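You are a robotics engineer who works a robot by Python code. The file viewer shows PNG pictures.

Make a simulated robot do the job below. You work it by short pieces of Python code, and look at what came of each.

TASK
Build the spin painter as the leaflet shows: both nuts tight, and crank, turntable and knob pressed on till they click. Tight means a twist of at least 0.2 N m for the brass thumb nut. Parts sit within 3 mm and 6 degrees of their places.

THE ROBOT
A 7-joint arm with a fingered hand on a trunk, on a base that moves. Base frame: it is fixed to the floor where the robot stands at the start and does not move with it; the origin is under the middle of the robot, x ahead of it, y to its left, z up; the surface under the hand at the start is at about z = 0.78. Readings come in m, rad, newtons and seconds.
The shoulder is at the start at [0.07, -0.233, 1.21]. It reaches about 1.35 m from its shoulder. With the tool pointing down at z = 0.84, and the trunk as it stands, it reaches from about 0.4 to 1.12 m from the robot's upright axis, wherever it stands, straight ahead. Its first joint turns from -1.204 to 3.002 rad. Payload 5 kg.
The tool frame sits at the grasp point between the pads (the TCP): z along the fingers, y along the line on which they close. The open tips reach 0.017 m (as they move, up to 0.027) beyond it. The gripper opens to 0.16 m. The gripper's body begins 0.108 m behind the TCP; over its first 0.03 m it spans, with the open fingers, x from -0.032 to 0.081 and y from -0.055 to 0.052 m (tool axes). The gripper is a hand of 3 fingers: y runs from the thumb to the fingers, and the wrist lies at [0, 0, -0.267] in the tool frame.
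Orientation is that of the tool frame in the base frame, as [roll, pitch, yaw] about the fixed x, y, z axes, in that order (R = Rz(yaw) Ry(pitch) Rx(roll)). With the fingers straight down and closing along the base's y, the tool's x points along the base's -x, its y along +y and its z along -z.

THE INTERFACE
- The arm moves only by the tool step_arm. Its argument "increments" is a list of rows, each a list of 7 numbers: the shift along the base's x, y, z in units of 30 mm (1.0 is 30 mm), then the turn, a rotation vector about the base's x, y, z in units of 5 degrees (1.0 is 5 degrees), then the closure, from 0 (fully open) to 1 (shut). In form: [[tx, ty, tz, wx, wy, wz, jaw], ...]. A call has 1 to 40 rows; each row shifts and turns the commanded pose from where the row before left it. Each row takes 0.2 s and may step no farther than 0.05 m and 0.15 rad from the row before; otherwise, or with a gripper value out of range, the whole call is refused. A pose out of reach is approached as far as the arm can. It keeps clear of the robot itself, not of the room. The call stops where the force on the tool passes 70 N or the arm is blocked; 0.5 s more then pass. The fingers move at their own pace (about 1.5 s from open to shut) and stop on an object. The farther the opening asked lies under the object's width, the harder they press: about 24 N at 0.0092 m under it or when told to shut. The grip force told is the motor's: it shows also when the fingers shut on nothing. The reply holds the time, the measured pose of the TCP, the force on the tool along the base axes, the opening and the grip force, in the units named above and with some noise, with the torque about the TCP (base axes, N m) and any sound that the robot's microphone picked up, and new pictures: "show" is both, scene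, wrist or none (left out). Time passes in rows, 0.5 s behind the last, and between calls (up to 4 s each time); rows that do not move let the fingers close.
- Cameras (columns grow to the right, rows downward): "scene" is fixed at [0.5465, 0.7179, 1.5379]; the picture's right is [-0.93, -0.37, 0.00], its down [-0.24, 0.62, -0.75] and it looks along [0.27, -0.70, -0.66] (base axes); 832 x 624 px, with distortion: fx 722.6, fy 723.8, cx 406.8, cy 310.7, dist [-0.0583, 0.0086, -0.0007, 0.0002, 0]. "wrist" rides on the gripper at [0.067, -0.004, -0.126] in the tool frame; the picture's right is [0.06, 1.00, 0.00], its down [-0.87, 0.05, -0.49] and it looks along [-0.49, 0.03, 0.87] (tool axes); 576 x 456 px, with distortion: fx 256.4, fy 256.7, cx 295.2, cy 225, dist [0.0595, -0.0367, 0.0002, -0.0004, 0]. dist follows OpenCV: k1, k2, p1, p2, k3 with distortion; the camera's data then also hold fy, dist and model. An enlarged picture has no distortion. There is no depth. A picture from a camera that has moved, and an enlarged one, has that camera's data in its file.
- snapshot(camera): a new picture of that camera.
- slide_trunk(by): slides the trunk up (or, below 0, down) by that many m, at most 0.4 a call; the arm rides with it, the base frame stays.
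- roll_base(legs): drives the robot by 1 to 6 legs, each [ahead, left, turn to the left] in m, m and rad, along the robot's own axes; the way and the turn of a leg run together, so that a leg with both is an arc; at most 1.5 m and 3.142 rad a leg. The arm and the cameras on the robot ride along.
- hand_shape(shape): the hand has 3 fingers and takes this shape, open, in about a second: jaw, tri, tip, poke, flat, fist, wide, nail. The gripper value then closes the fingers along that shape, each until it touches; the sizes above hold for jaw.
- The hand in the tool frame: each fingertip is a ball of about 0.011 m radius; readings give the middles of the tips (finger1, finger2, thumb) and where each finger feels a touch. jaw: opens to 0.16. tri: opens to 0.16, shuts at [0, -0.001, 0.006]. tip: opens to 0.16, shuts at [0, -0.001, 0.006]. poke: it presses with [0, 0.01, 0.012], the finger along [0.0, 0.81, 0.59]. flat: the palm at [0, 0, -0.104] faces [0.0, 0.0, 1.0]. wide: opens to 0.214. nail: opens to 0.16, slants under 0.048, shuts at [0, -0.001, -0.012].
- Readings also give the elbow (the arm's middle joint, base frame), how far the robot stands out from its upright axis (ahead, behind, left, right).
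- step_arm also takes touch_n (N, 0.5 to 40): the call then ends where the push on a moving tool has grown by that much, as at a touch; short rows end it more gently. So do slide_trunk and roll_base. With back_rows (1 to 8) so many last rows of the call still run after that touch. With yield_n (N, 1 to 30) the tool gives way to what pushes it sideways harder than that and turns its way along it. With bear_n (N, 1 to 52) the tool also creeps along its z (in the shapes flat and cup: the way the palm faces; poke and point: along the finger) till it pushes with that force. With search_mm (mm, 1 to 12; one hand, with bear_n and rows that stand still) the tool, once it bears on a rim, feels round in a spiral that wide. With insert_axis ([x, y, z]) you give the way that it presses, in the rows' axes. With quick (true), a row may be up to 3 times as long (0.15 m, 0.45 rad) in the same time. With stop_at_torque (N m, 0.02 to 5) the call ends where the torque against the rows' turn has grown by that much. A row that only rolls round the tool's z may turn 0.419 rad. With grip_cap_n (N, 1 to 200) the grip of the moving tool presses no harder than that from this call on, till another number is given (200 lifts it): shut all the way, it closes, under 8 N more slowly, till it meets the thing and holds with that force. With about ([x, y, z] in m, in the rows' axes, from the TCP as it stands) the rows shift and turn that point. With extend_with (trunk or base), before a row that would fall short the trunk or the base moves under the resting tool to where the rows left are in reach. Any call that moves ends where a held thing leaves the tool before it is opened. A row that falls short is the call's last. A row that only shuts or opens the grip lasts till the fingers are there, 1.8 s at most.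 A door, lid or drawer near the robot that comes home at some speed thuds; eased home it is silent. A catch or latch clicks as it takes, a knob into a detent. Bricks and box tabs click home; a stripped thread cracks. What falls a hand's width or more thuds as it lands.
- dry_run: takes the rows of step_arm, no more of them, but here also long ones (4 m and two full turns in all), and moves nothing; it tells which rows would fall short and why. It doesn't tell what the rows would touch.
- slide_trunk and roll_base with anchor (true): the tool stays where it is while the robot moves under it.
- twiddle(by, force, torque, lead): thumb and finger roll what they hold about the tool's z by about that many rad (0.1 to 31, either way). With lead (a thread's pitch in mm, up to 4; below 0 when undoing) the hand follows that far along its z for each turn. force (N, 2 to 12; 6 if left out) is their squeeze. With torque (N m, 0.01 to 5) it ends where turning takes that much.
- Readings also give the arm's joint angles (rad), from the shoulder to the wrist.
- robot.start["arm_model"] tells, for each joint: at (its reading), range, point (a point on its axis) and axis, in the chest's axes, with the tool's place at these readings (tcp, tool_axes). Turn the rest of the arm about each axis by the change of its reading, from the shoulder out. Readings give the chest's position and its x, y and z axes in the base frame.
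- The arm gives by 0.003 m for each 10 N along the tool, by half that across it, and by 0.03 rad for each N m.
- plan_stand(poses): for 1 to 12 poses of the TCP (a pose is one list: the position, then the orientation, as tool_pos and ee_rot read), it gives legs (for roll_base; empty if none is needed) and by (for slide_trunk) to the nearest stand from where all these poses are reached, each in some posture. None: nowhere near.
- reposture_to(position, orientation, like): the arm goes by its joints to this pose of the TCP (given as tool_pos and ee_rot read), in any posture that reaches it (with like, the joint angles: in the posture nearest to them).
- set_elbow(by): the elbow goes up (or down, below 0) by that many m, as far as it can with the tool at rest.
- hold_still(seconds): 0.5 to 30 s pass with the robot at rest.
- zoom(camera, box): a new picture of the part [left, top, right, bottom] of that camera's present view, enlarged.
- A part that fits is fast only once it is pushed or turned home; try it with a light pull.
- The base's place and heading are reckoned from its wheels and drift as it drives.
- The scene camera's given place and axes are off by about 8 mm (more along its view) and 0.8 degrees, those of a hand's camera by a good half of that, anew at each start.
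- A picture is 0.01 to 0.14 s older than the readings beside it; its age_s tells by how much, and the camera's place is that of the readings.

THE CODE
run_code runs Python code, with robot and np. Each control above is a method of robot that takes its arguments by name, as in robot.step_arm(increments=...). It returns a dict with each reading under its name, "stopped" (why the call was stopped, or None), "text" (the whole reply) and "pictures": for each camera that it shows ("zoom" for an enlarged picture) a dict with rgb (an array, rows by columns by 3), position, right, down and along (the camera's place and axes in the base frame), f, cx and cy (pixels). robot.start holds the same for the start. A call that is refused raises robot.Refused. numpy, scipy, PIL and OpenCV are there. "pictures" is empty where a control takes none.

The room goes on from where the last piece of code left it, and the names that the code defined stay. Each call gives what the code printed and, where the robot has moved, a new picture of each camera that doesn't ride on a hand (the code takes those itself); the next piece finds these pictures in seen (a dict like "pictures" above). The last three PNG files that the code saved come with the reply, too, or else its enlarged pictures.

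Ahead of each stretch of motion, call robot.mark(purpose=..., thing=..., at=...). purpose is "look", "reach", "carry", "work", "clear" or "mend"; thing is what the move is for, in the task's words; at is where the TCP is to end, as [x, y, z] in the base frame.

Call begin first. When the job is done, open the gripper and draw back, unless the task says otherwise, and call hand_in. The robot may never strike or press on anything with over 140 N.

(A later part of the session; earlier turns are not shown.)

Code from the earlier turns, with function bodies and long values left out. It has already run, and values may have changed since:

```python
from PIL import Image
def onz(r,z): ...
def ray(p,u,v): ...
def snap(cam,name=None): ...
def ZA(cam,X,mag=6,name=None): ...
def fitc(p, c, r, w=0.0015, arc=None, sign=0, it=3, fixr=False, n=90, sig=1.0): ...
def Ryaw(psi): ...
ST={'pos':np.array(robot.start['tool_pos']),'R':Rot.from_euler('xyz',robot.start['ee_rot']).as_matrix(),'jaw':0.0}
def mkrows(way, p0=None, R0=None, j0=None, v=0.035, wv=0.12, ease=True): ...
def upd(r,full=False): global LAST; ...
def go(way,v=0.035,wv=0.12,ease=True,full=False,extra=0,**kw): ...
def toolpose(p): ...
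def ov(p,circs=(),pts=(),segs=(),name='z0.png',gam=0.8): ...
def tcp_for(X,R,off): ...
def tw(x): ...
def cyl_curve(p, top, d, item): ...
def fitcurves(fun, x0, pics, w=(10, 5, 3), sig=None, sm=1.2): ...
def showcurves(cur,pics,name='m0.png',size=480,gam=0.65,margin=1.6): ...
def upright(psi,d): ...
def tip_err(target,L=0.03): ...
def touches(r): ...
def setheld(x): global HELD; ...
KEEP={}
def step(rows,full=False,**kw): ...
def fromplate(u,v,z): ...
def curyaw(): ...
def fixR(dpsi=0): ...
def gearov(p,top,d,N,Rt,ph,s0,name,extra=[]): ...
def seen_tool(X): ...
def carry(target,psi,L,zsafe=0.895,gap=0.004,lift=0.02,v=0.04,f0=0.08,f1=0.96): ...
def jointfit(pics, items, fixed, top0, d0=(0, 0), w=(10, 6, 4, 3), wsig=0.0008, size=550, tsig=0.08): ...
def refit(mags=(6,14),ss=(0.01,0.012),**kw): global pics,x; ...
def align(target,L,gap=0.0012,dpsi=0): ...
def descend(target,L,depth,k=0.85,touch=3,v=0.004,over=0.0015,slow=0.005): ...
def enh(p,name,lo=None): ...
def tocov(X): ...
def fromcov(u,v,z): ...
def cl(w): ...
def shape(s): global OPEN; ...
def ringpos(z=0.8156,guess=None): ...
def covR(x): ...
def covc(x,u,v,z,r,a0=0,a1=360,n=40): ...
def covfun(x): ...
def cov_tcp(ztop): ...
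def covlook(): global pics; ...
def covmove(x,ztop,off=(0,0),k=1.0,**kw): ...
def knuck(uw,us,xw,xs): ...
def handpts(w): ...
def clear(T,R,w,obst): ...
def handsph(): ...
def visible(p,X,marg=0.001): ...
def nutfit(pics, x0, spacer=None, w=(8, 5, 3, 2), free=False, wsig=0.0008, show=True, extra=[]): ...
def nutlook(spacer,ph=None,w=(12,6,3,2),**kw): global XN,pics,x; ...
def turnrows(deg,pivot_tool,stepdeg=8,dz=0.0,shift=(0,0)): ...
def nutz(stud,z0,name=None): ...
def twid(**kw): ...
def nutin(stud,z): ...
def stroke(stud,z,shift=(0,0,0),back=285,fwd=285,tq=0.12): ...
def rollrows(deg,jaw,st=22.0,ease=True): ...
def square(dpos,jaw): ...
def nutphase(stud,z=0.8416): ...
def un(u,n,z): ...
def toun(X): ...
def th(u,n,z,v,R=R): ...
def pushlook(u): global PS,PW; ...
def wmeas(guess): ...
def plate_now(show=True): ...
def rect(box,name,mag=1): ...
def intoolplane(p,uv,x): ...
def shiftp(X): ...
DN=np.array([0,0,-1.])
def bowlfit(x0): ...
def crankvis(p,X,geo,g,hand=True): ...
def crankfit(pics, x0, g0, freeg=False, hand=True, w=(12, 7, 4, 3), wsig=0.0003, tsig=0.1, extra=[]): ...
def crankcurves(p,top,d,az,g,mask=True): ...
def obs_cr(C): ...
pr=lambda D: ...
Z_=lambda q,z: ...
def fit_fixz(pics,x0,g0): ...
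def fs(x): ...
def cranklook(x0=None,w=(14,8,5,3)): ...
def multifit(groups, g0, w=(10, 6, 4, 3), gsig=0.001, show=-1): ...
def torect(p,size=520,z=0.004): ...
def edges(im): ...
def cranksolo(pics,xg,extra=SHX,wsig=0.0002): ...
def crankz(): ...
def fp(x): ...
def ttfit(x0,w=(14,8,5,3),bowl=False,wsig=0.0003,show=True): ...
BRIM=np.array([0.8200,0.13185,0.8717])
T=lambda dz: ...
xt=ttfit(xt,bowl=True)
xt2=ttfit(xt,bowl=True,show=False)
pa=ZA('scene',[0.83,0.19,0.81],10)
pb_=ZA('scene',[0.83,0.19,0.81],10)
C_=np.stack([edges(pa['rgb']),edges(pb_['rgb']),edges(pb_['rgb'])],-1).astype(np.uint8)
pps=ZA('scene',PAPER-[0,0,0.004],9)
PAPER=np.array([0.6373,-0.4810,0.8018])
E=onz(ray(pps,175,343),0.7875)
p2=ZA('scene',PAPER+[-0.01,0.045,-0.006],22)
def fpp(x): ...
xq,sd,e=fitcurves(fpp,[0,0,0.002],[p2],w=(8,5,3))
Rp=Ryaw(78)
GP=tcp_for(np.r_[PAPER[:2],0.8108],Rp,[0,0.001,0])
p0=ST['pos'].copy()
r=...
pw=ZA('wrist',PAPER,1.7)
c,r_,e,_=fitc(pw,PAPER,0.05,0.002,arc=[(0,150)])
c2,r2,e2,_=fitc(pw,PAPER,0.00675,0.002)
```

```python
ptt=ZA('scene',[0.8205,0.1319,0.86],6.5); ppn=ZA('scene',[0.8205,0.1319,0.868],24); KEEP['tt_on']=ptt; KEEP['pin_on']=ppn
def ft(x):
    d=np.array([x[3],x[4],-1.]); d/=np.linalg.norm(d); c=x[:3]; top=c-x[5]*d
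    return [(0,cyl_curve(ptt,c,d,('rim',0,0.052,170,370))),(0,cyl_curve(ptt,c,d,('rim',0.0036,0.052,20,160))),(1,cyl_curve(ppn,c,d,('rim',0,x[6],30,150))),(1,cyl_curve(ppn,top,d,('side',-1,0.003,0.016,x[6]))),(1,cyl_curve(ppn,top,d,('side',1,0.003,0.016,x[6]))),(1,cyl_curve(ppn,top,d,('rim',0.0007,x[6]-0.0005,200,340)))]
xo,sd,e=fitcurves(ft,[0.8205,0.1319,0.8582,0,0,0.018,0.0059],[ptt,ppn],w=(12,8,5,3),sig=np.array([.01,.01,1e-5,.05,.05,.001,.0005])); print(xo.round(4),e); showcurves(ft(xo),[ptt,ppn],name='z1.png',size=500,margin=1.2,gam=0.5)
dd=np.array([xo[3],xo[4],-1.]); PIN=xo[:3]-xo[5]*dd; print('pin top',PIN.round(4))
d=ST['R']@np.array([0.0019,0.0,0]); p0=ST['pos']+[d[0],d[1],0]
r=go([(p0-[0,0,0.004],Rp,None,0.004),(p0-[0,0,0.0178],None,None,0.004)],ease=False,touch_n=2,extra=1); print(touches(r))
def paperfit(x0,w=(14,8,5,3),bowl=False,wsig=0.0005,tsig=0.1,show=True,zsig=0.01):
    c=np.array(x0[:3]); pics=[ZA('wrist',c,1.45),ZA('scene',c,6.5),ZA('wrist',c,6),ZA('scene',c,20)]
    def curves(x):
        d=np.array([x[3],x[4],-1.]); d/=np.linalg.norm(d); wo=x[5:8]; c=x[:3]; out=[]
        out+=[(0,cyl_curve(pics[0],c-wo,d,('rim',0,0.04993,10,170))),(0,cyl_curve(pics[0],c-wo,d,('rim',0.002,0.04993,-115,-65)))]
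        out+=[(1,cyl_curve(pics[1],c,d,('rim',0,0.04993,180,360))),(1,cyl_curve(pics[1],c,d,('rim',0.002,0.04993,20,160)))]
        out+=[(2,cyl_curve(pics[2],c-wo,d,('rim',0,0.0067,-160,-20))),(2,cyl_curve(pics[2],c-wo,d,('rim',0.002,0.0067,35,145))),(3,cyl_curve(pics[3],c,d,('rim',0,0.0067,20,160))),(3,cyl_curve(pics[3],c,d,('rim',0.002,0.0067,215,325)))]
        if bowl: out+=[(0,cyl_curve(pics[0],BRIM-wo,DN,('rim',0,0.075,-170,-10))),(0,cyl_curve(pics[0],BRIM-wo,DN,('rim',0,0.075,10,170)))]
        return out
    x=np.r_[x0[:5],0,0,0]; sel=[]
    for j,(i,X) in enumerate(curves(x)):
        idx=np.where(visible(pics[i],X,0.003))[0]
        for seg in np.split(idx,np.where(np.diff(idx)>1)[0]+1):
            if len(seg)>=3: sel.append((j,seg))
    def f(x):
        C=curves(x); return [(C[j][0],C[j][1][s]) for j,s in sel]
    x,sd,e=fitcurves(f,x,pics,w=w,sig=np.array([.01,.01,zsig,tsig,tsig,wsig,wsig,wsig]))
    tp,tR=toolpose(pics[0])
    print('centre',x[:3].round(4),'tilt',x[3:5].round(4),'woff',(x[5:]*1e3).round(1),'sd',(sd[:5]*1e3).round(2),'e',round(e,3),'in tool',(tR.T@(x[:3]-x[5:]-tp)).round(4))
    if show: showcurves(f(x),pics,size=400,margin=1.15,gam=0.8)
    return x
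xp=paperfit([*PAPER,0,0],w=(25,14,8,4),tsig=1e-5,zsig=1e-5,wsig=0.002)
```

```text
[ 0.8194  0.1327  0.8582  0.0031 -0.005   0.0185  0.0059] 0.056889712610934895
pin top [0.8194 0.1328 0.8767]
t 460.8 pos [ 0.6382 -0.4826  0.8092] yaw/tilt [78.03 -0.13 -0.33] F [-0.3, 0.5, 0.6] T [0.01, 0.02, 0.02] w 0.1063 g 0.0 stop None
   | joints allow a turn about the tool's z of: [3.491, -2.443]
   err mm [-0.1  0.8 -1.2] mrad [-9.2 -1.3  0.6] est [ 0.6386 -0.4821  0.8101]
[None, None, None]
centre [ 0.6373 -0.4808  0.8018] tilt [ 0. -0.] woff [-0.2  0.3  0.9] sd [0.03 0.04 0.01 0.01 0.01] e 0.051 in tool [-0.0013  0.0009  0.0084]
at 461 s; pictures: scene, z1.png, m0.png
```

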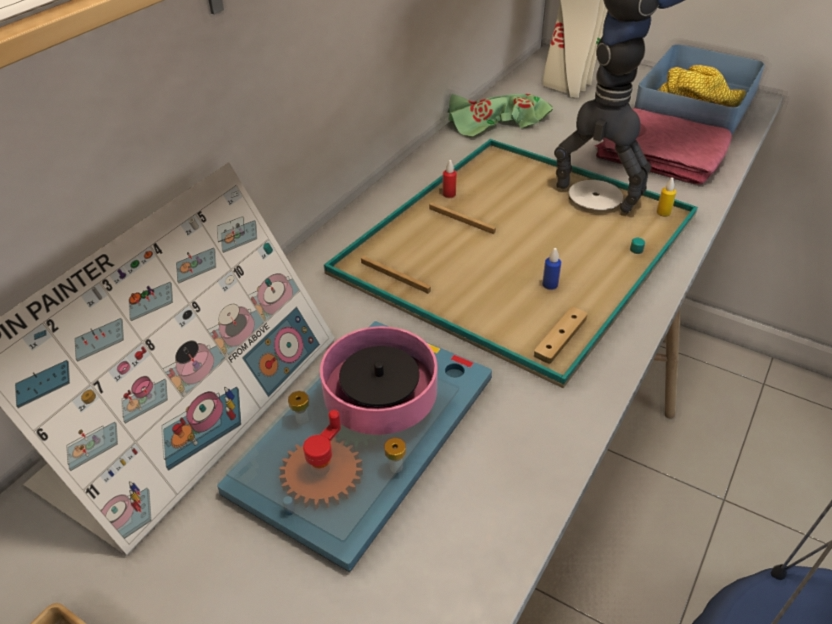

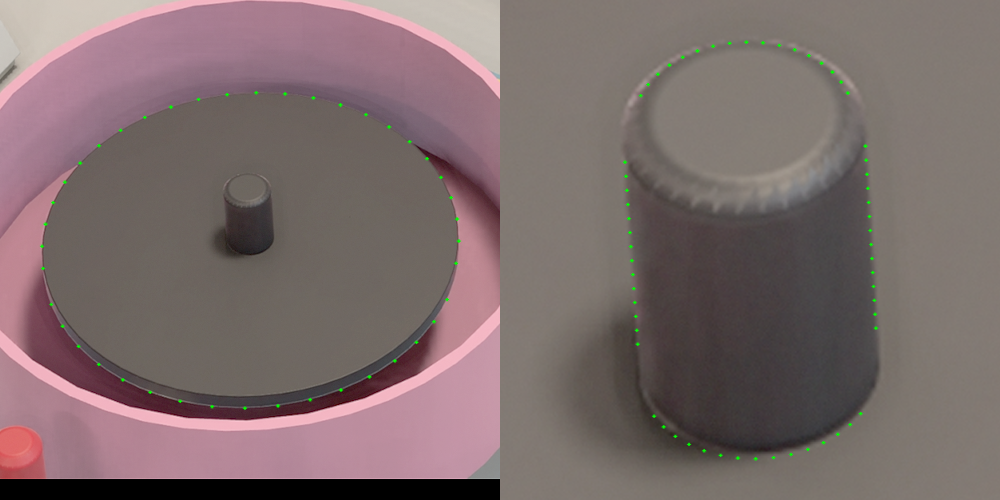

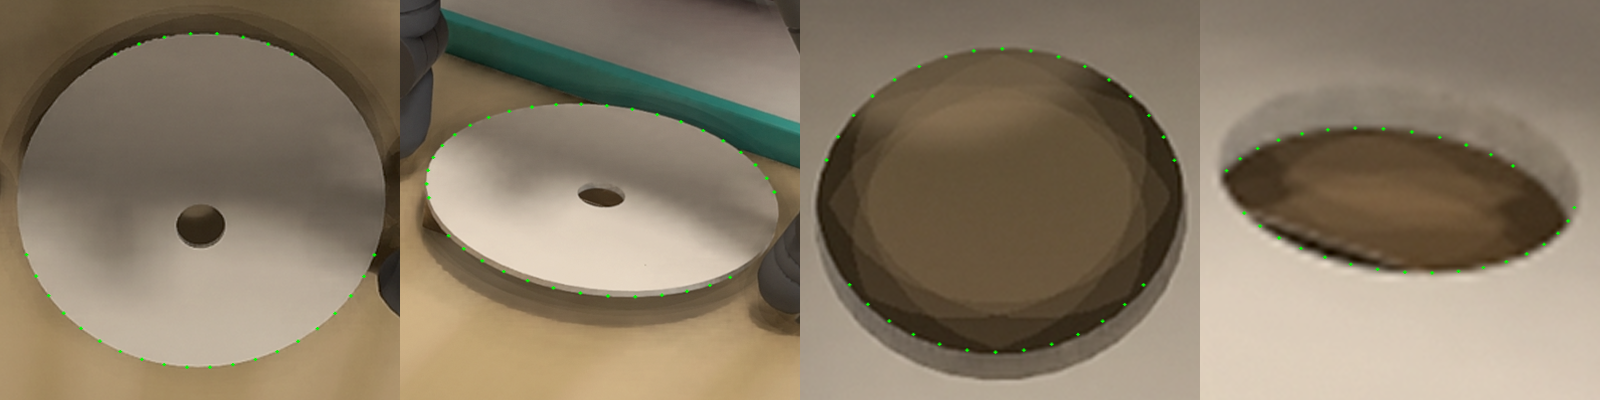

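```python
d=ST['R']@np.array([-0.001,0.0,0]); 
r=step([[float(d[0])/0.03,float(d[1])/0.03,0.0004/0.03,0,0,0,ST['jaw']],[0,0,0,0,0,0,1.0]],grip_cap_n=6); print(r['fingertips'],touches(r))
xp=paperfit([*PAPER,0,0],w=(25,14,8,4),wsig=0.001); xp=paperfit(xp,wsig=0.001); setheld(xp)
ZA('scene',PAPER+[0,0,0.008],7,'z1.png')
```

```text
t 462.6 pos [ 0.6385 -0.4812  0.8103] yaw/tilt [77.99 -0.15 -0.31] F [0.5, -0.2, 0.5] T [-0.04, -0.02, 0.0] w 0.0897 g 6.2 stop None
   | touch: [[0.0138, 0.0449, 0.0091], [-0.0109, 0.0472, 0.0094], [0.0015, -0.049, 0.0087]]
   | joints allow a turn about the tool's z of: [3.491, -2.443]
   err mm [-0.1  1.3 -0.1] mrad [-8.7 -1.6 -0.1] est [ 0.6387 -0.4811  0.8106]
[[0.0152, 0.0532, 0.0062], [-0.0154, 0.0553, 0.0077], [0.0004, -0.0588, 0.0049]] [[0.0138, 0.0449, 0.0091], [-0.0109, 0.0472, 0.0094], [0.0015, -0.049, 0.0087]]
centre [ 0.6399 -0.4815  0.8019] tilt [-0.0003 -0.003 ] woff [0.3 0.1 1.4] sd [0.09 0.92 0.56 1.04 0.9 ] e 0.039 in tool [ 0.0001 -0.0012  0.0098]
centre [ 0.64   -0.4816  0.8019] tilt [ 0.     -0.0031] woff [0.3 0.1 1.4] sd [0.08 0.93 0.57 1.23 1.  ] e 0.045 in tool [ 0.0001 -0.0012  0.0098]
held [ 0.0001 -0.0013  0.0088] [0.001 0.001 1.   ]
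at 463 s; pictures: scene, m0.png, z1.png
```

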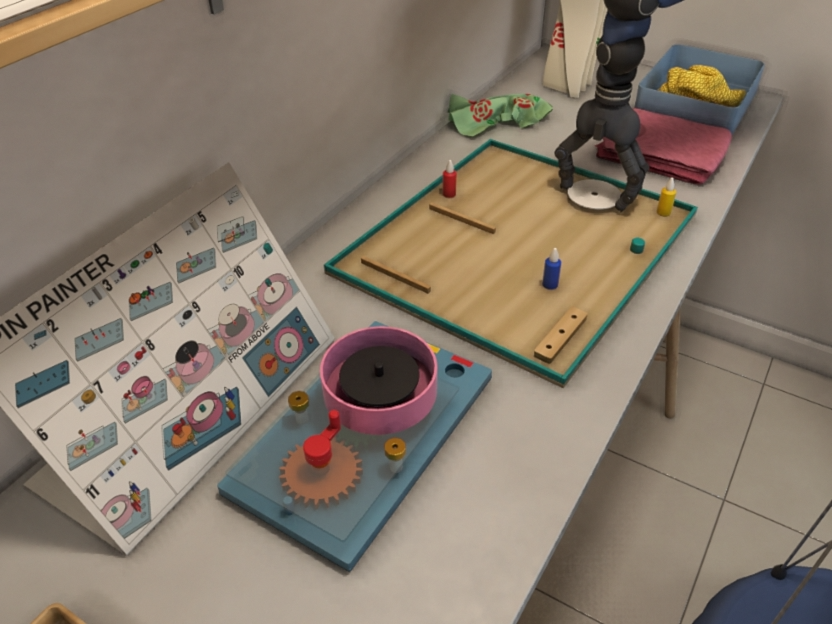

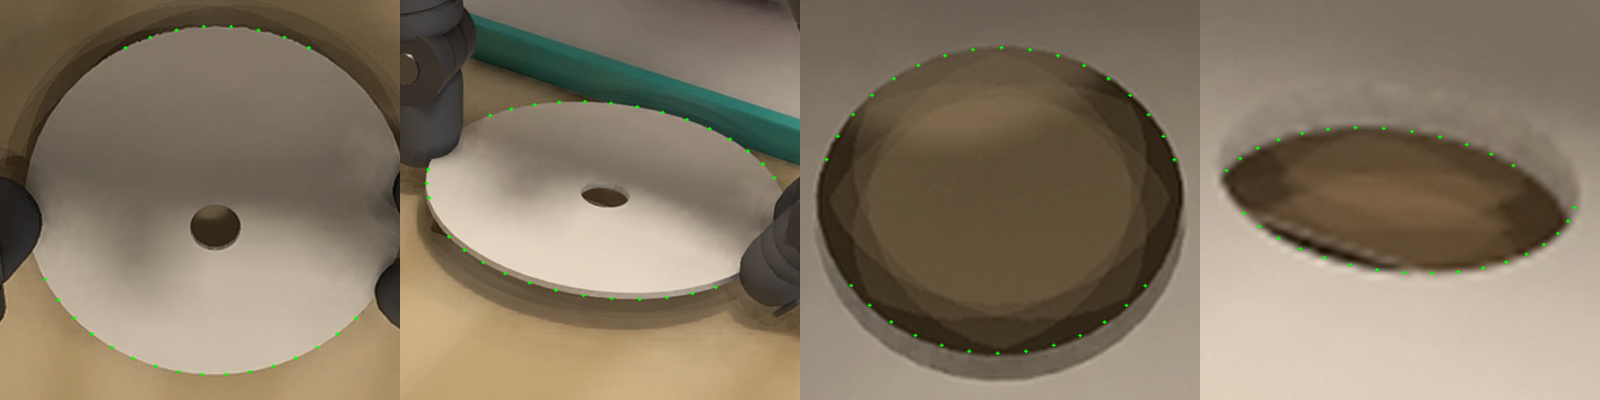

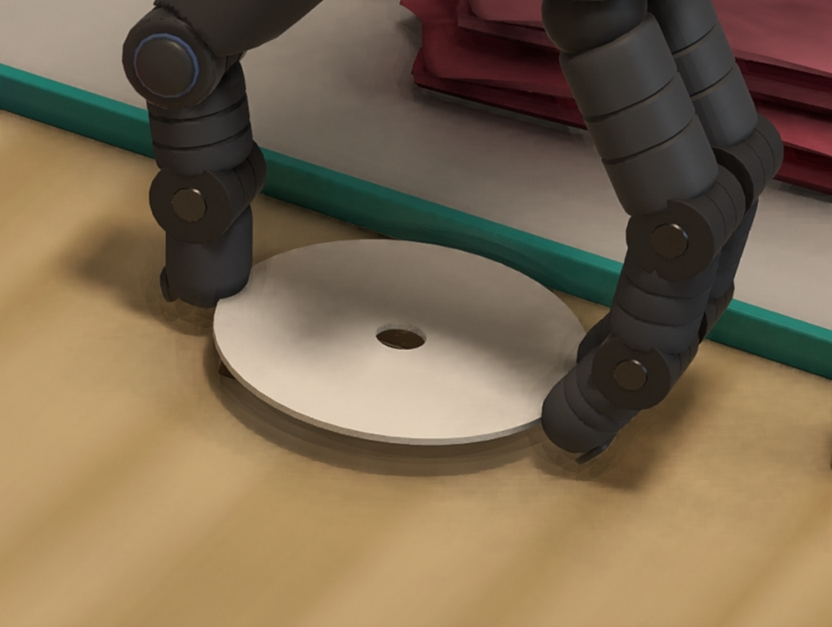

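```python
HELD={'top':np.array([0.0001,-0.0012,0.0093]),'d':np.array([0.001,0.001,1.])}
PIN=np.array([0.8196,0.1325,0.8763])
R=upright(102,HELD['d']); T=tcp_for(PIN+[0,0,0.004],R,HELD['top']+0.002*HELD['d']); p0=ST['pos'].copy()
robot.mark(purpose='carry',thing='white paper disc',at=[float(v) for v in T-[0,0,0.009]])
r=go([(p0+[0,0,0.012],None,None,0.008),(p0+[0.006,0.02,0.05],Ryaw(79),None,0.02),(p0+[0.03,0.10,0.088],Ryaw(82),None,0.032),(np.r_[(p0+0.85*(T-p0))[:2],0.912],R),(T+[-0.004,-0.014,0.017],R,None,0.025),(T+[0,0,0.008],R,None,0.011),(T,R,None,0.006)],v=0.042,extra=1)
print(touches(r),r['fingertips'])
c=tw(HELD['top']); xp=paperfit([*c,0,0],w=(30,18,10,6),bowl=True,wsig=0.0005); xp=paperfit(xp,bowl=True); setheld(xp); print(tip_err(PIN,0.002).round(4))
ZA('scene',PIN,5,'z1.png')
```

```text
t 463.8 pos [ 0.6396 -0.4773  0.827 ] yaw/tilt [78.11 -0.15 -0.19] F [0.3, -0.7, -0.3] T [0.02, 0.0, -0.02] w 0.0637 g 0.1 stop stopped in row 4: the held thing left the tool; the commanded pose is now the measured one
   | joints allow a turn about the tool's z of: [3.491, -2.443]
   | stopped in row 4: the held thing left the tool; the commanded pose is now the measured one
[None, None, None] [[0.0152, 0.0406, 0.006], [-0.0144, 0.0429, 0.0056], [-0.0002, -0.0439, 0.0051]]
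centre [ 0.6412 -0.4725  0.8217] tilt [0.0395 0.0134] woff [ 0.4 -0.  15. ] sd [0.09 0.51 0.31 2.71 1.36] e 0.217 in tool [-0.0054  0.0001  0.0199]
centre [ 0.6418 -0.4725  0.8215] tilt [ 0.0231 -0.0008] woff [ 1.  -0.   1.5] sd [0.08 0.51 0.31 1.94 1.21] e 0.111 in tool [-0.0053 -0.      0.0067]
held [-0.0056 -0.0013  0.0051] [-0.007 -0.019  1.   ]
[-0.1777 -0.605  -0.0568]
at 466 s; pictures: scene, m0.png, z1.png
```

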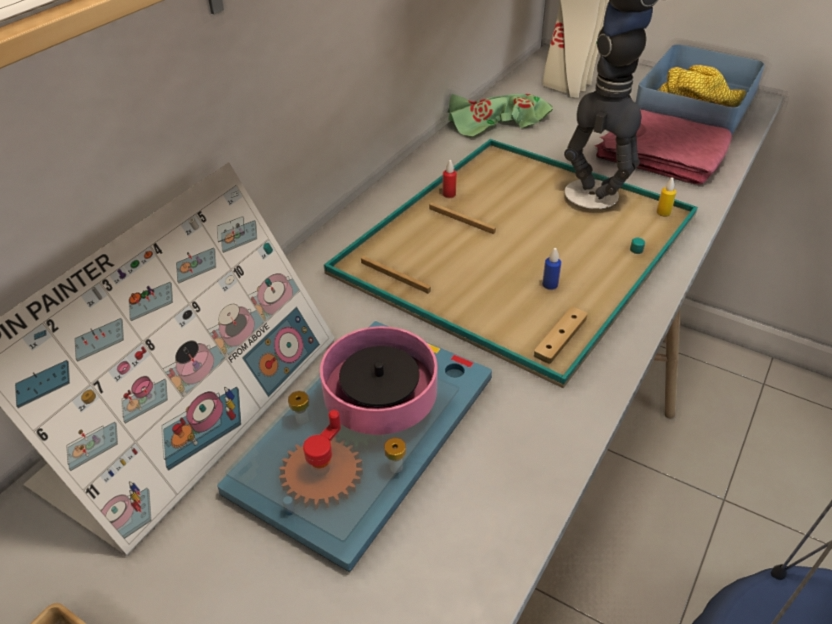

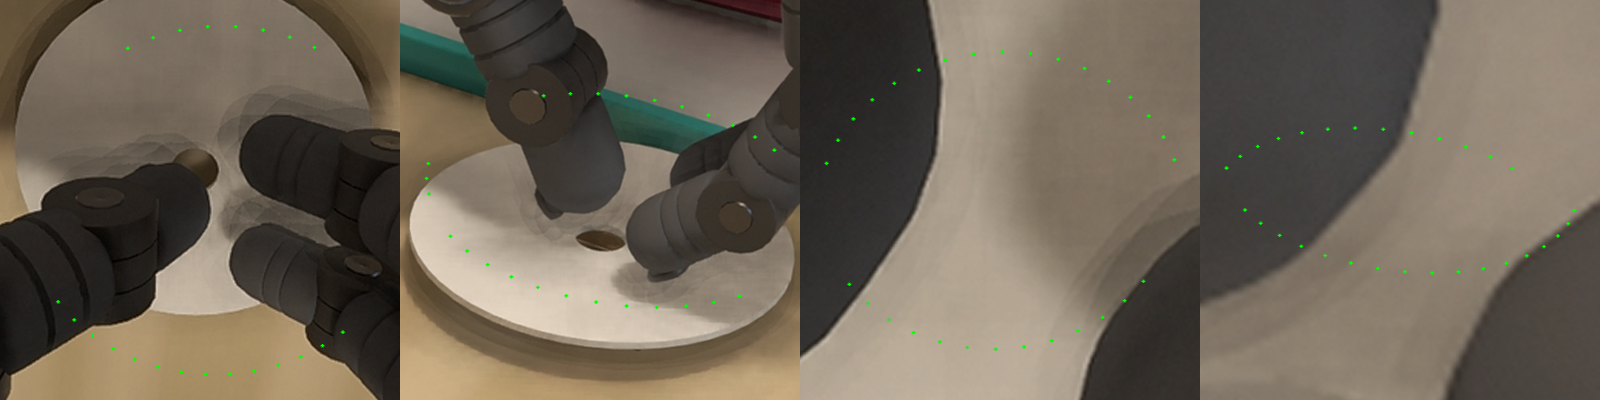

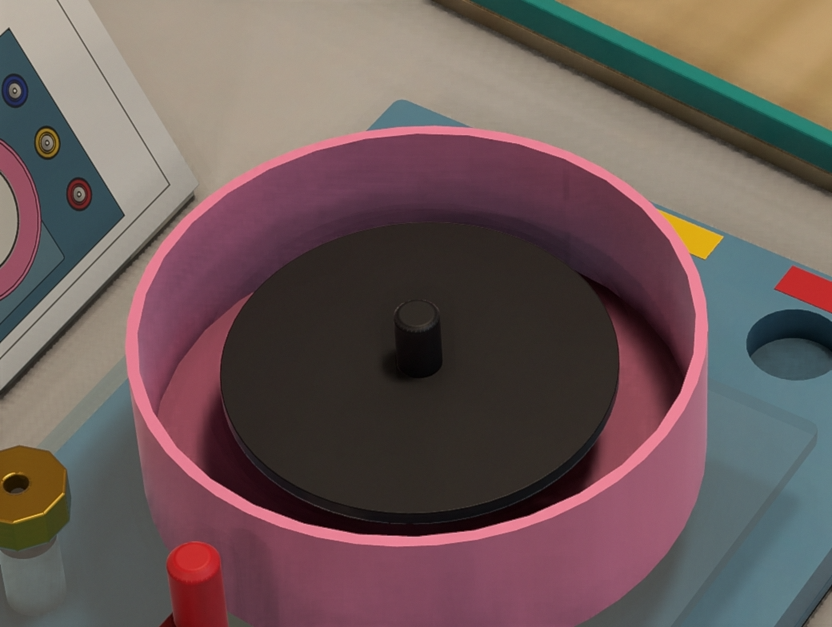

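```python
p=ZA('scene',PAPER+[0.004,0,-0.003],9)
c,r_,e,_=fitc(p,PAPER+[0.008,-0.001,-0.002],0.04993,0.005,arc=[(40,190)],fixr=True); c,r_,e,_=fitc(p,c,0.04993,0.001,arc=[(40,190)],fixr=True,sign=-1); print(c,e,toun(c)-toun(PAPER))
ch,rh,eh,_=fitc(p,np.r_[c[:2],0.8018],0.0067,0.002,arc=[(30,190)],fixr=True); print(ch,eh)
ov(p,[(c,r_),(ch,rh)],name='z0.png'); snap('wrist','z1.png'); print(LAST['gripper_width'],ST)
```

```text
[ 0.64571026 -0.48523361  0.7998    ] 6.417735773560362e-05 [0.00170839 0.00925945]
[ 0.64550358 -0.48213077  0.8018    ] 4.026639246557063e-05
0.0637 {'pos': array([ 0.63937779, -0.47768683,  0.82658846]), 'R': array([[-0.20601158, -0.97854592,  0.00266741],
       [-0.97854596,  0.20600266, -0.00327364],
       [ 0.00265392, -0.00328459, -0.99999108]]), 'jaw': 1.0}
at 466 s; pictures: z0.png, z1.png
```

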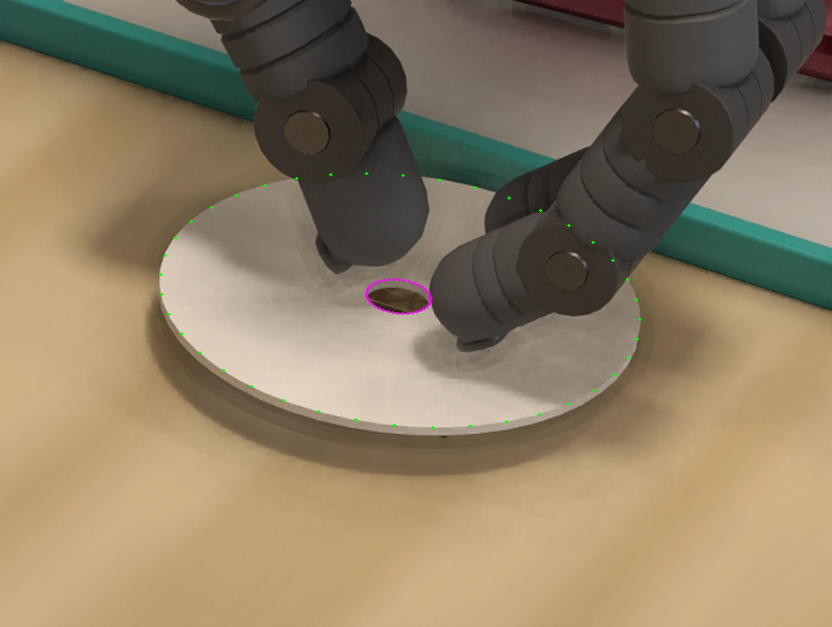

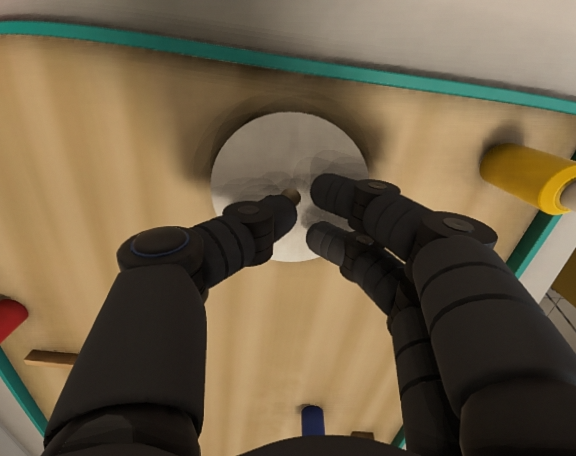

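```python
PAPER=np.array([0.6455,-0.4821,0.8018]); GP=tcp_for(np.r_[PAPER[:2],0.8076],Rp,[0,0.0005,0])
robot.mark(purpose='mend',thing='white paper disc: grip it anew, deeper',at=[float(v) for v in GP])
H_=np.r_[GP[:2],ST['pos'][2]]
rows=mkrows([(H_,Rp,cl(0.108))],v=0.004,ease=False); rows=[r_[:6]+[cl(0.108)] for r_ in rows]+[[0,0,0,0,0,0,cl(0.108)]]
r=step(rows)
r=go([(np.r_[GP[:2],0.818],Rp,None,0.004),(GP,Rp,None,0.004)],ease=False,touch_n=2,extra=1); print(touches(r),r['fingertips'])
xp=paperfit([*PAPER,0,0],w=(25,14,8,4),tsig=1e-5,zsig=1e-5,wsig=0.002)
```

```text
t 467.2 pos [ 0.6452 -0.4829  0.825 ] yaw/tilt [78.02 -0.01 -0.27] F [-0.2, 0.0, 0.1] T [-0.02, -0.01, 0.01] w 0.1048 g 0.1 stop None
   | joints allow a turn about the tool's z of: [3.491, -2.443]
   err mm [-0.6 -1.1 -1.3] mrad [-4.7 -0.2  0.4] est [ 0.6458 -0.4825  0.8262]
t 468.6 pos [ 0.6461 -0.4826  0.8075] yaw/tilt [78.09 -0.1  -0.19] F [0.0, 0.1, 0.5] T [-0.02, 0.01, 0.0] w 0.1049 g 0.0 stop None
   | joints allow a turn about the tool's z of: [3.491, -2.443]
   err mm [ 0.  -0.7 -0.3] mrad [-4.8 -1.8  1.6] est [ 0.6461 -0.4823  0.8076]
[None, None, None] [[0.0149, 0.0638, 0.0057], [-0.0152, 0.065, 0.0071], [-0.0001, -0.0659, 0.005]]
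centre [ 0.6454 -0.482   0.8018] tilt [-0. -0.] woff [-0.5 -0.4  1. ] sd [0.03 0.04 0.01 0.01 0.01] e 0.051 in tool [-0.001   0.0003  0.0067]
at 469 s; pictures: scene, m0.png
```

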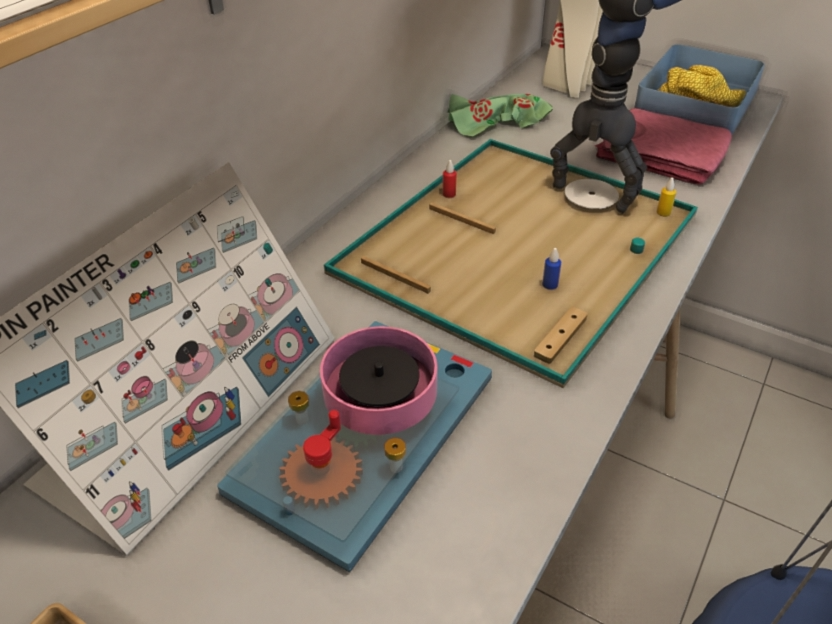

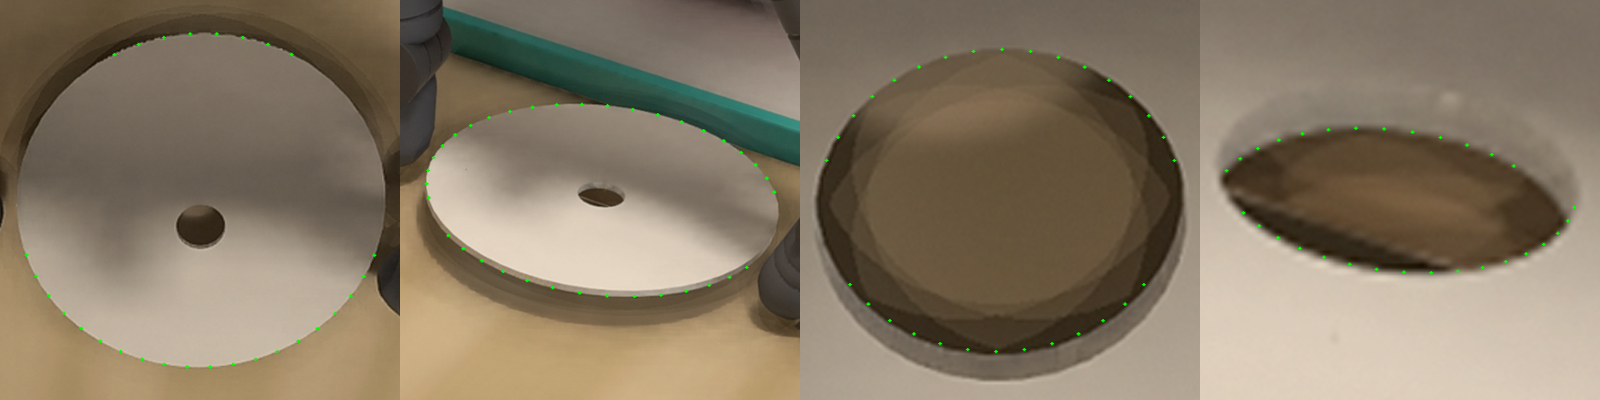

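```python
d=ST['R']@np.array([-0.0007,0.0,0]); 
r=step([[float(d[0])/0.03,float(d[1])/0.03,-0.0012/0.03,0,0,0,ST['jaw']],[0,0,0,0,0,0,1.0]],grip_cap_n=6); print(r['fingertips'],touches(r))
xp=paperfit([*PAPER,0,0],w=(25,14,8,4),wsig=0.001); xp=paperfit(xp,wsig=0.001); setheld(xp)
ZA('scene',PAPER+[0,0,0.008],7,'z1.png')
```

```text
t 469.8 pos [ 0.6455 -0.4811  0.8062] yaw/tilt [78.   -0.13 -0.32] F [-0.4, 0.1, -0.6] T [-0.02, -0.01, 0.03] w 0.0922 g 5.9 stop None
   | touch: [[0.0141, 0.0438, 0.0057], -, [0.0012, -0.0503, 0.0047]]
   | joints allow a turn about the tool's z of: [3.491, -2.443]
   err mm [-0.6 -0.2 -0.2] mrad [-6.9 -2.3  0.2] est [ 0.6461 -0.4816  0.8065]
[[0.0143, 0.054, 0.0058], [-0.0145, 0.0558, 0.0061], [0.0001, -0.0613, 0.005]] [[0.0141, 0.0438, 0.0057], None, [0.0012, -0.0503, 0.0047]]
centre [ 0.647  -0.4822  0.8023] tilt [-0.0039 -0.0018] woff [-0.1 -0.5  1.8] sd [0.12 1.13 0.7  1.3  1.05] e 0.047 in tool [ 0.0003 -0.0017  0.0057]
centre [ 0.647  -0.482   0.8024] tilt [-0.0021 -0.0015] woff [-0.1 -0.2  1.9] sd [0.09 0.94 0.57 1.27 0.96] e 0.049 in tool [ 0.0003 -0.0017  0.0056]
held [ 0.0002 -0.001   0.0041] [-0.     0.003  1.   ]
at 470 s; pictures: scene, m0.png, z1.png
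```

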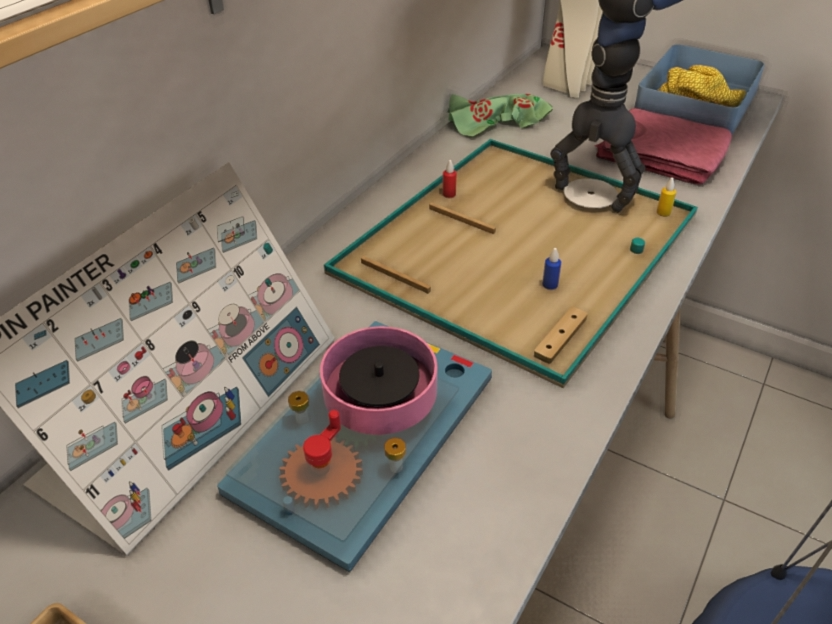

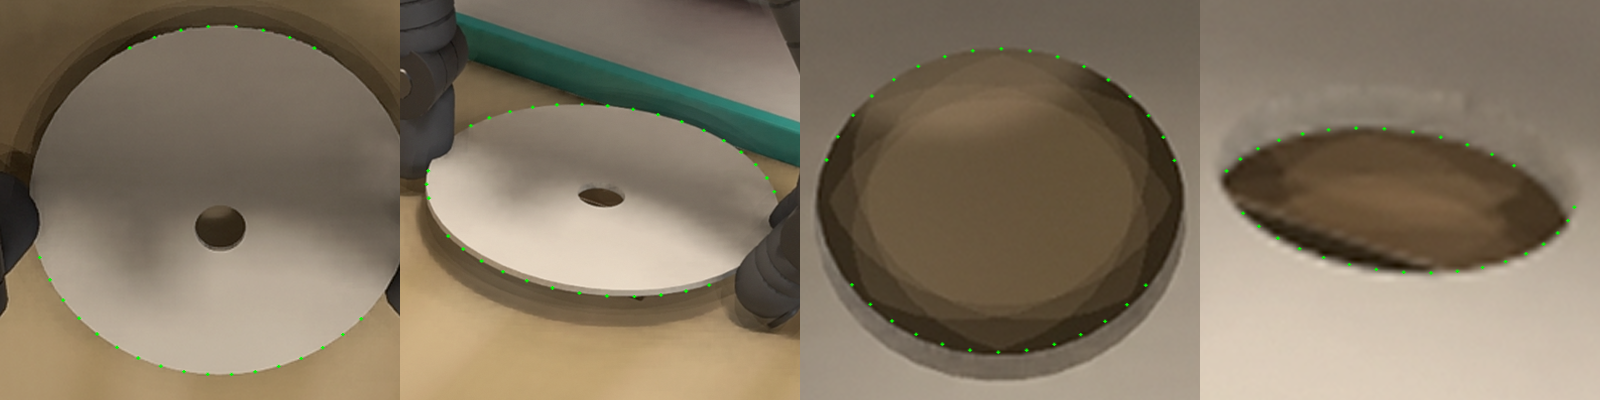

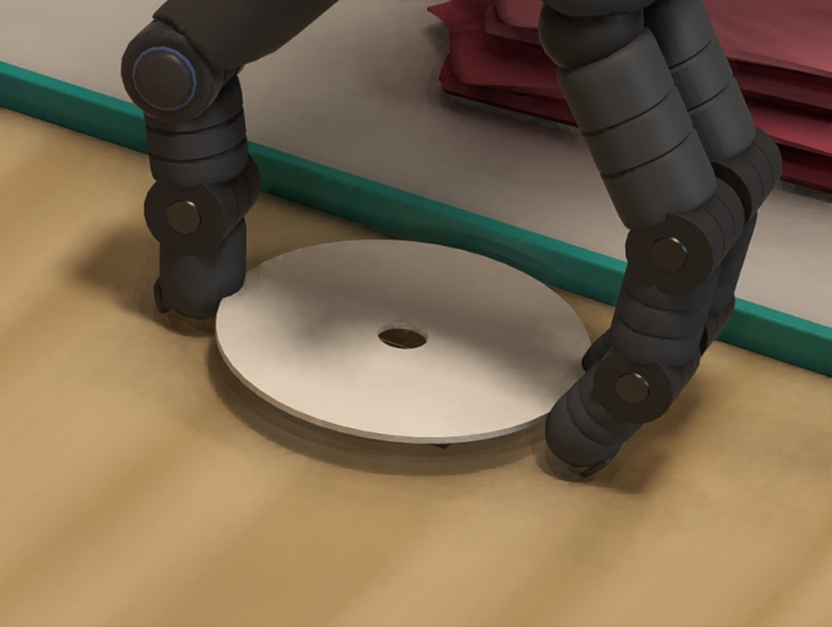

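```python
r=step([[0,0,0,0,0,0,1.0]]*2,grip_cap_n=8); tc=touches(r); print(r['fingertips'])
if all(t is not None for t in tc):
    robot.mark(purpose='carry',thing='white paper disc',at=[0.8196,0.1325,0.881])
    r=step([[0,0,z/0.03,0,0,0,1.0] for z in (0.001,0.002,0.002,0.002)]); print(touches(r))
    xp=paperfit([*xp[:2],0.809,0,0],w=(25,14,8,4),wsig=0.001); xp=paperfit(xp,wsig=0.001)
```

```text
t 470.5 pos [ 0.6455 -0.4811  0.8062] yaw/tilt [78.01 -0.13 -0.32] F [-0.5, -0.3, -0.1] T [0.01, 0.02, 0.0] w 0.0898 g 8.2 stop None
   | mean force: [-0.08, 0.16, 0.01]
   | touch: [[0.0136, 0.0449, 0.0059], [-0.0112, 0.0474, 0.0059], [0.0005, -0.0497, 0.0048]]
   | joints allow a turn about the tool's z of: [3.491, -2.443]
   err mm [-0.6 -0.2 -0.2] mrad [-6.9 -2.3  0.3] est [ 0.646  -0.4815  0.8065]
[[0.0143, 0.054, 0.0058], [-0.0151, 0.0547, 0.0065], [-0.0006, -0.0582, 0.0051]]
t 471.9 pos [ 0.6468 -0.4815  0.8133] yaw/tilt [78.04 -0.09 -0.14] F [0.5, -0.4, 0.2] T [0.0, -0.02, -0.01] w 0.0898 g 8.1 stop None
   | touch: [[0.0136, 0.0451, 0.0064], [-0.0109, 0.0472, 0.0064], [0.0008, -0.049, 0.0065]]
   | joints allow a turn about the tool's z of: [3.491, -2.443]
   err mm [-0.1 -0.3 -0.3] mrad [-3.9 -1.6  0.9] est [ 0.646  -0.4815  0.8135]
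[[0.0136, 0.0451, 0.0064], [-0.0109, 0.0472, 0.0064], [0.0008, -0.049, 0.0065]]
centre [ 0.6474 -0.4823  0.8087] tilt [-0.0053 -0.0014] woff [-0.1  0.3  1.2] sd [0.1  1.07 0.65 1.2  1.08] e 0.05 in tool [ 0.0009 -0.0009  0.0057]
centre [ 0.6474 -0.4825  0.8086] tilt [-0.0055 -0.0016] woff [-0.1  0.2  1. ] sd [0.1  0.99 0.6  1.22 1.07] e 0.046 in tool [ 0.0009 -0.0009  0.0056]
at 472 s; pictures: scene, m0.png
```

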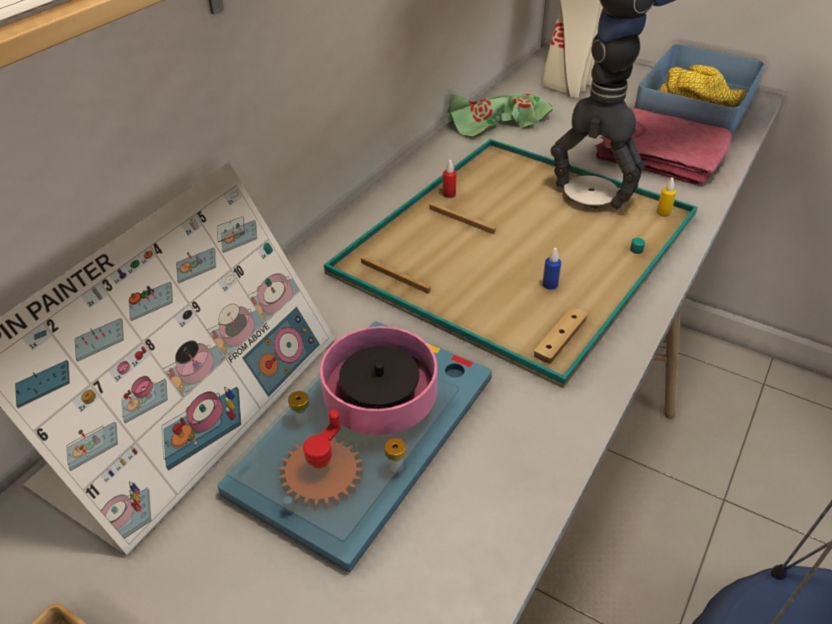

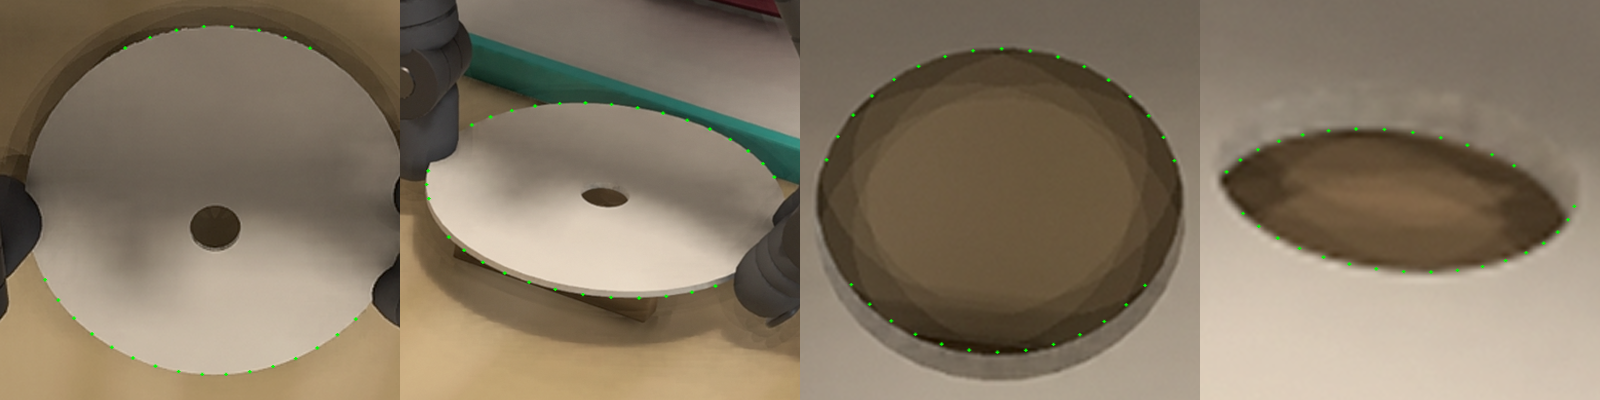

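```python
HELD={'top':np.array([0.0006,-0.0009,0.0053]),'d':np.array([0.0,0.004,1.])}
R=upright(102,HELD['d']); T=tcp_for(PIN+[0,0,0.004],R,HELD['top']+0.002*HELD['d']); p0=ST['pos'].copy()
r=go([(p0+[0.001,0.003,0.016],None,None,0.012),(p0+[0.006,0.02,0.05],Ryaw(79),None,0.02),(p0+[0.03,0.10,0.085],Ryaw(82),None,0.03),(np.r_[(p0+0.85*(T-p0))[:2],0.91],R),(T+[-0.004,-0.014,0.017],R,None,0.025),(T+[0,0,0.008],R,None,0.011),(T,R,None,0.006)],v=0.04,extra=1)
print(touches(r),r['fingertips'])
if not r['stopped']:
    c=tw(HELD['top']); xp=paperfit([*c,0,0],w=(30,18,10,6),bowl=True,wsig=0.0005); xp=paperfit(xp,bowl=True); setheld(xp); print(tip_err(PIN,0.002).round(4))
ZA('scene',PIN,5,'z1.png')
```

```text
t 477.2 pos [0.819  0.1324 0.8882] yaw/tilt [101.66  -0.23   0.25] F [0.0, 0.6, 0.2] T [0.01, 0.04, 0.02] w 0.0897 g 8.0 stop None
   | touch: [[0.0142, 0.0449, 0.0068], [-0.0109, 0.0475, 0.0063], [0.001, -0.049, 0.0058]]
   | joints allow a turn about the tool's z of: [3.491, -2.967]
   err mm [ 0.3 -0.9  0.2] mrad [ 0.1 -3.3 -5.4] est [0.8189 0.1325 0.8879]
[[0.0142, 0.0449, 0.0068], [-0.0109, 0.0475, 0.0063], [0.001, -0.049, 0.0058]] [[0.0143, 0.054, 0.0058], [-0.0148, 0.0543, 0.0059], [-0.0006, -0.0582, 0.0051]]
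centre [0.8202 0.1317 0.8823] tilt [-0.0062  0.0035] woff [-0.1  0.2 -0.3] sd [0.03 0.03 0.04 1.26 0.86] e 0.04 in tool [ 0.0011 -0.0011  0.0057]
centre [0.8203 0.1316 0.8822] tilt [-0.0052  0.003 ] woff [-0.   0.1 -0.4] sd [0.03 0.04 0.04 1.21 0.98] e 0.046 in tool [ 0.0012 -0.0011  0.0056]
held [ 0.0012 -0.0011  0.0057] [-0.002  0.008  1.   ]
[ 0.0007 -0.0009  0.0039]
at 477 s; pictures: scene, m0.png, z1.png
```

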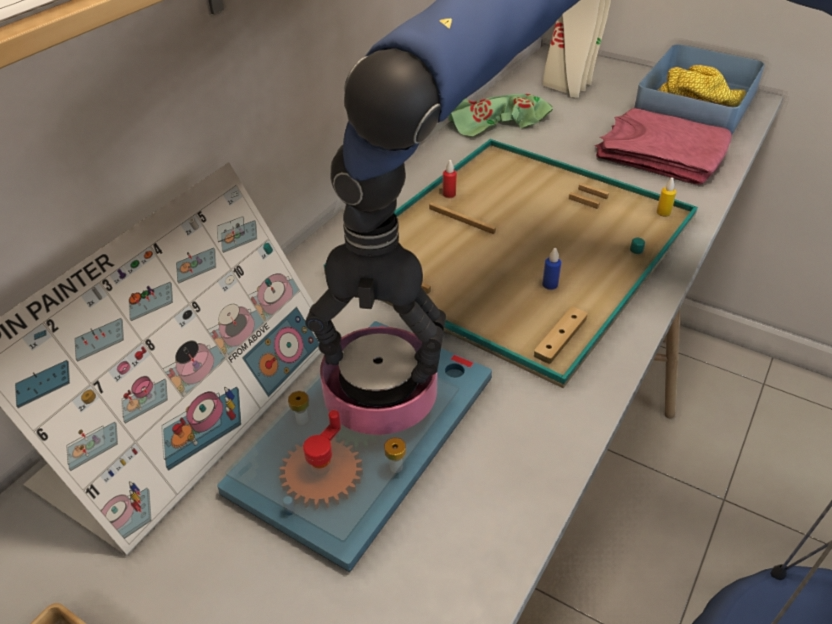

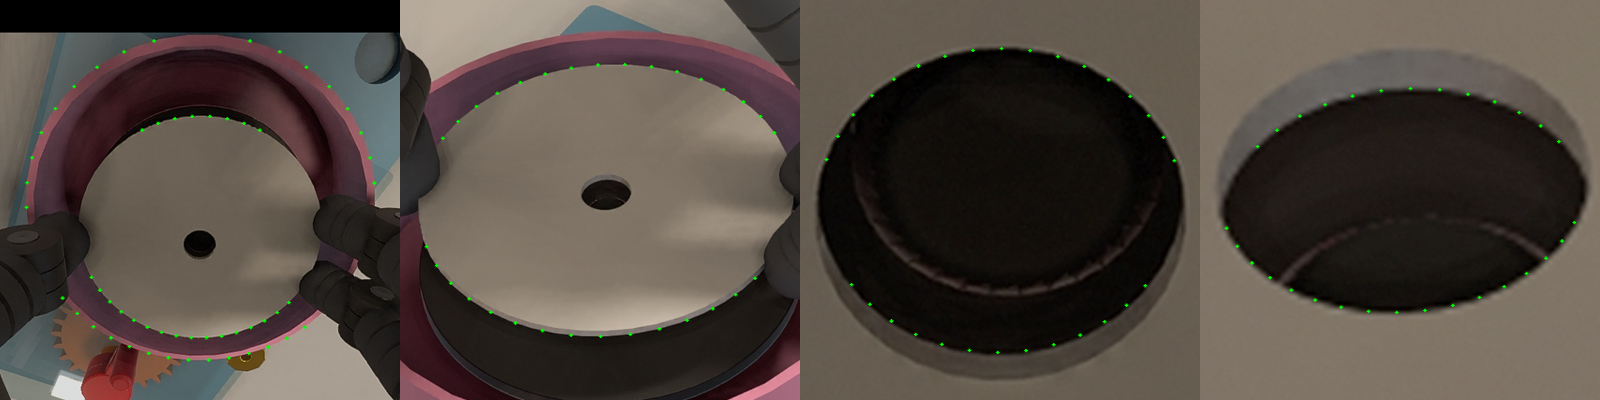

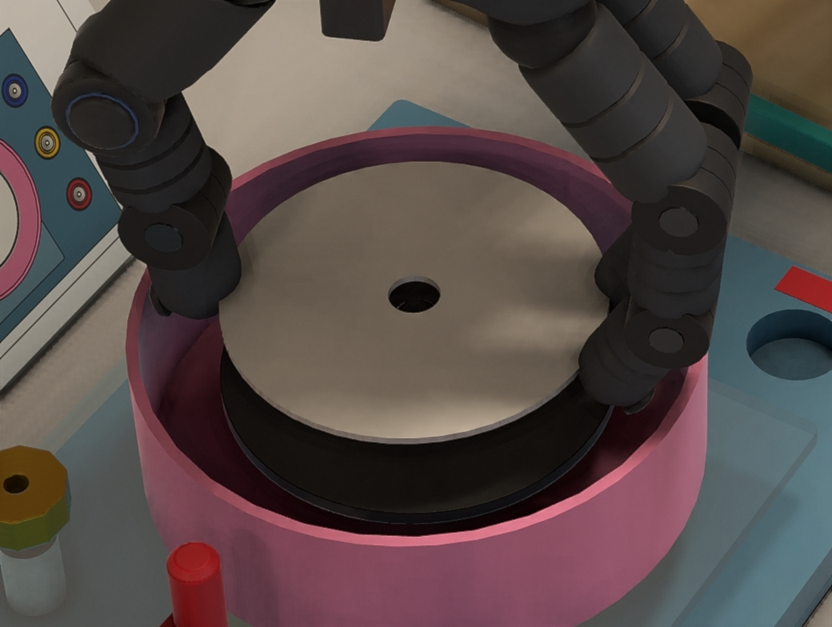

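```python
pa=ZA('wrist',PIN+[0,0,0.003],6); pb_=ZA('scene',PIN+[0,0,0.003],20); wo=xp[5:8]
def fpin(x):
    return [(0,cyl_curve(pa,x[:3]-wo,DN,('rim',0.0007,0.0055,20,160))),(1,cyl_curve(pb_,x[:3],DN,('rim',0.0007,0.0055,225,315))),(2,cyl_curve(KEEP['pin_on'],x[:3],DN,('rim',0.0007,0.0055,200,340))),(2,cyl_curve(KEEP['pin_on'],x[:3],DN,('side',-1,0.002,0.006,0.0059))),(2,cyl_curve(KEEP['pin_on'],x[:3],DN,('side',1,0.002,0.006,0.0059)))]
xq,sd,e=fitcurves(fpin,PIN,[pa,pb_,KEEP['pin_on']],w=(12,7,4),sig=np.array([.002]*3)); print(xq.round(4),sd,e); showcurves(fpin(xq),[pa,pb_,KEEP['pin_on']],name='z0.png',size=400,gam=0.4)
if np.linalg.norm(xq-PIN)<0.002:
    PIN=xq.copy(); print(tip_err(PIN,0.002).round(4))
    e=tip_err(PIN,0.002); p0=ST['pos']-0.9*np.array([e[0],e[1],0])
    r=go([(p0-[0,0,0.001],None,None,0.0012),(p0-[0,0,e[2]+0.0038],None,None,0.0013)],ease=False,touch_n=2); print(touches(r),tip_err(PIN,0.002).round(4))
    c=tw(HELD['top']); xp=paperfit([*c,0,0],w=(20,10,6,4),bowl=True,wsig=0.0005); ZA('scene',PIN,5,'z1.png')
```

```text
[0.8194 0.1326 0.8765] [0.00002752 0.00004552 0.00005673] 0.045075670174536425
[ 0.0008 -0.001   0.0037]
t 479.0 pos [0.8188 0.1336 0.8801] yaw/tilt [101.74  -0.19   0.21] F [-0.1, -0.4, -0.5] T [-0.02, -0.03, -0.03] w 0.0897 g 8.0 stop None
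   | touch: [[0.0141, 0.0448, 0.0066], [-0.0108, 0.0469, 0.0062], [0.001, -0.0483, 0.0065]]
   | joints allow a turn about the tool's z of: [3.491, -2.967]
   err mm [ 0.8 -0.5 -0.1] mrad [-0.6 -2.5 -4. ] est [0.8184 0.1335 0.8804]
[[0.0141, 0.0448, 0.0066], [-0.0108, 0.0469, 0.0062], [0.001, -0.0483, 0.0065]] [ 0.0003 -0.     -0.0038]
centre [0.8199 0.133  0.8743] tilt [-0.0057  0.0028] woff [-0.2  0.4 -0.1] sd [0.04 0.04 0.04 1.31 1.02] e 0.055 in tool [ 0.0012 -0.0011  0.0057]
at 479 s; pictures: scene, z0.png, m0.png, z1.png
```

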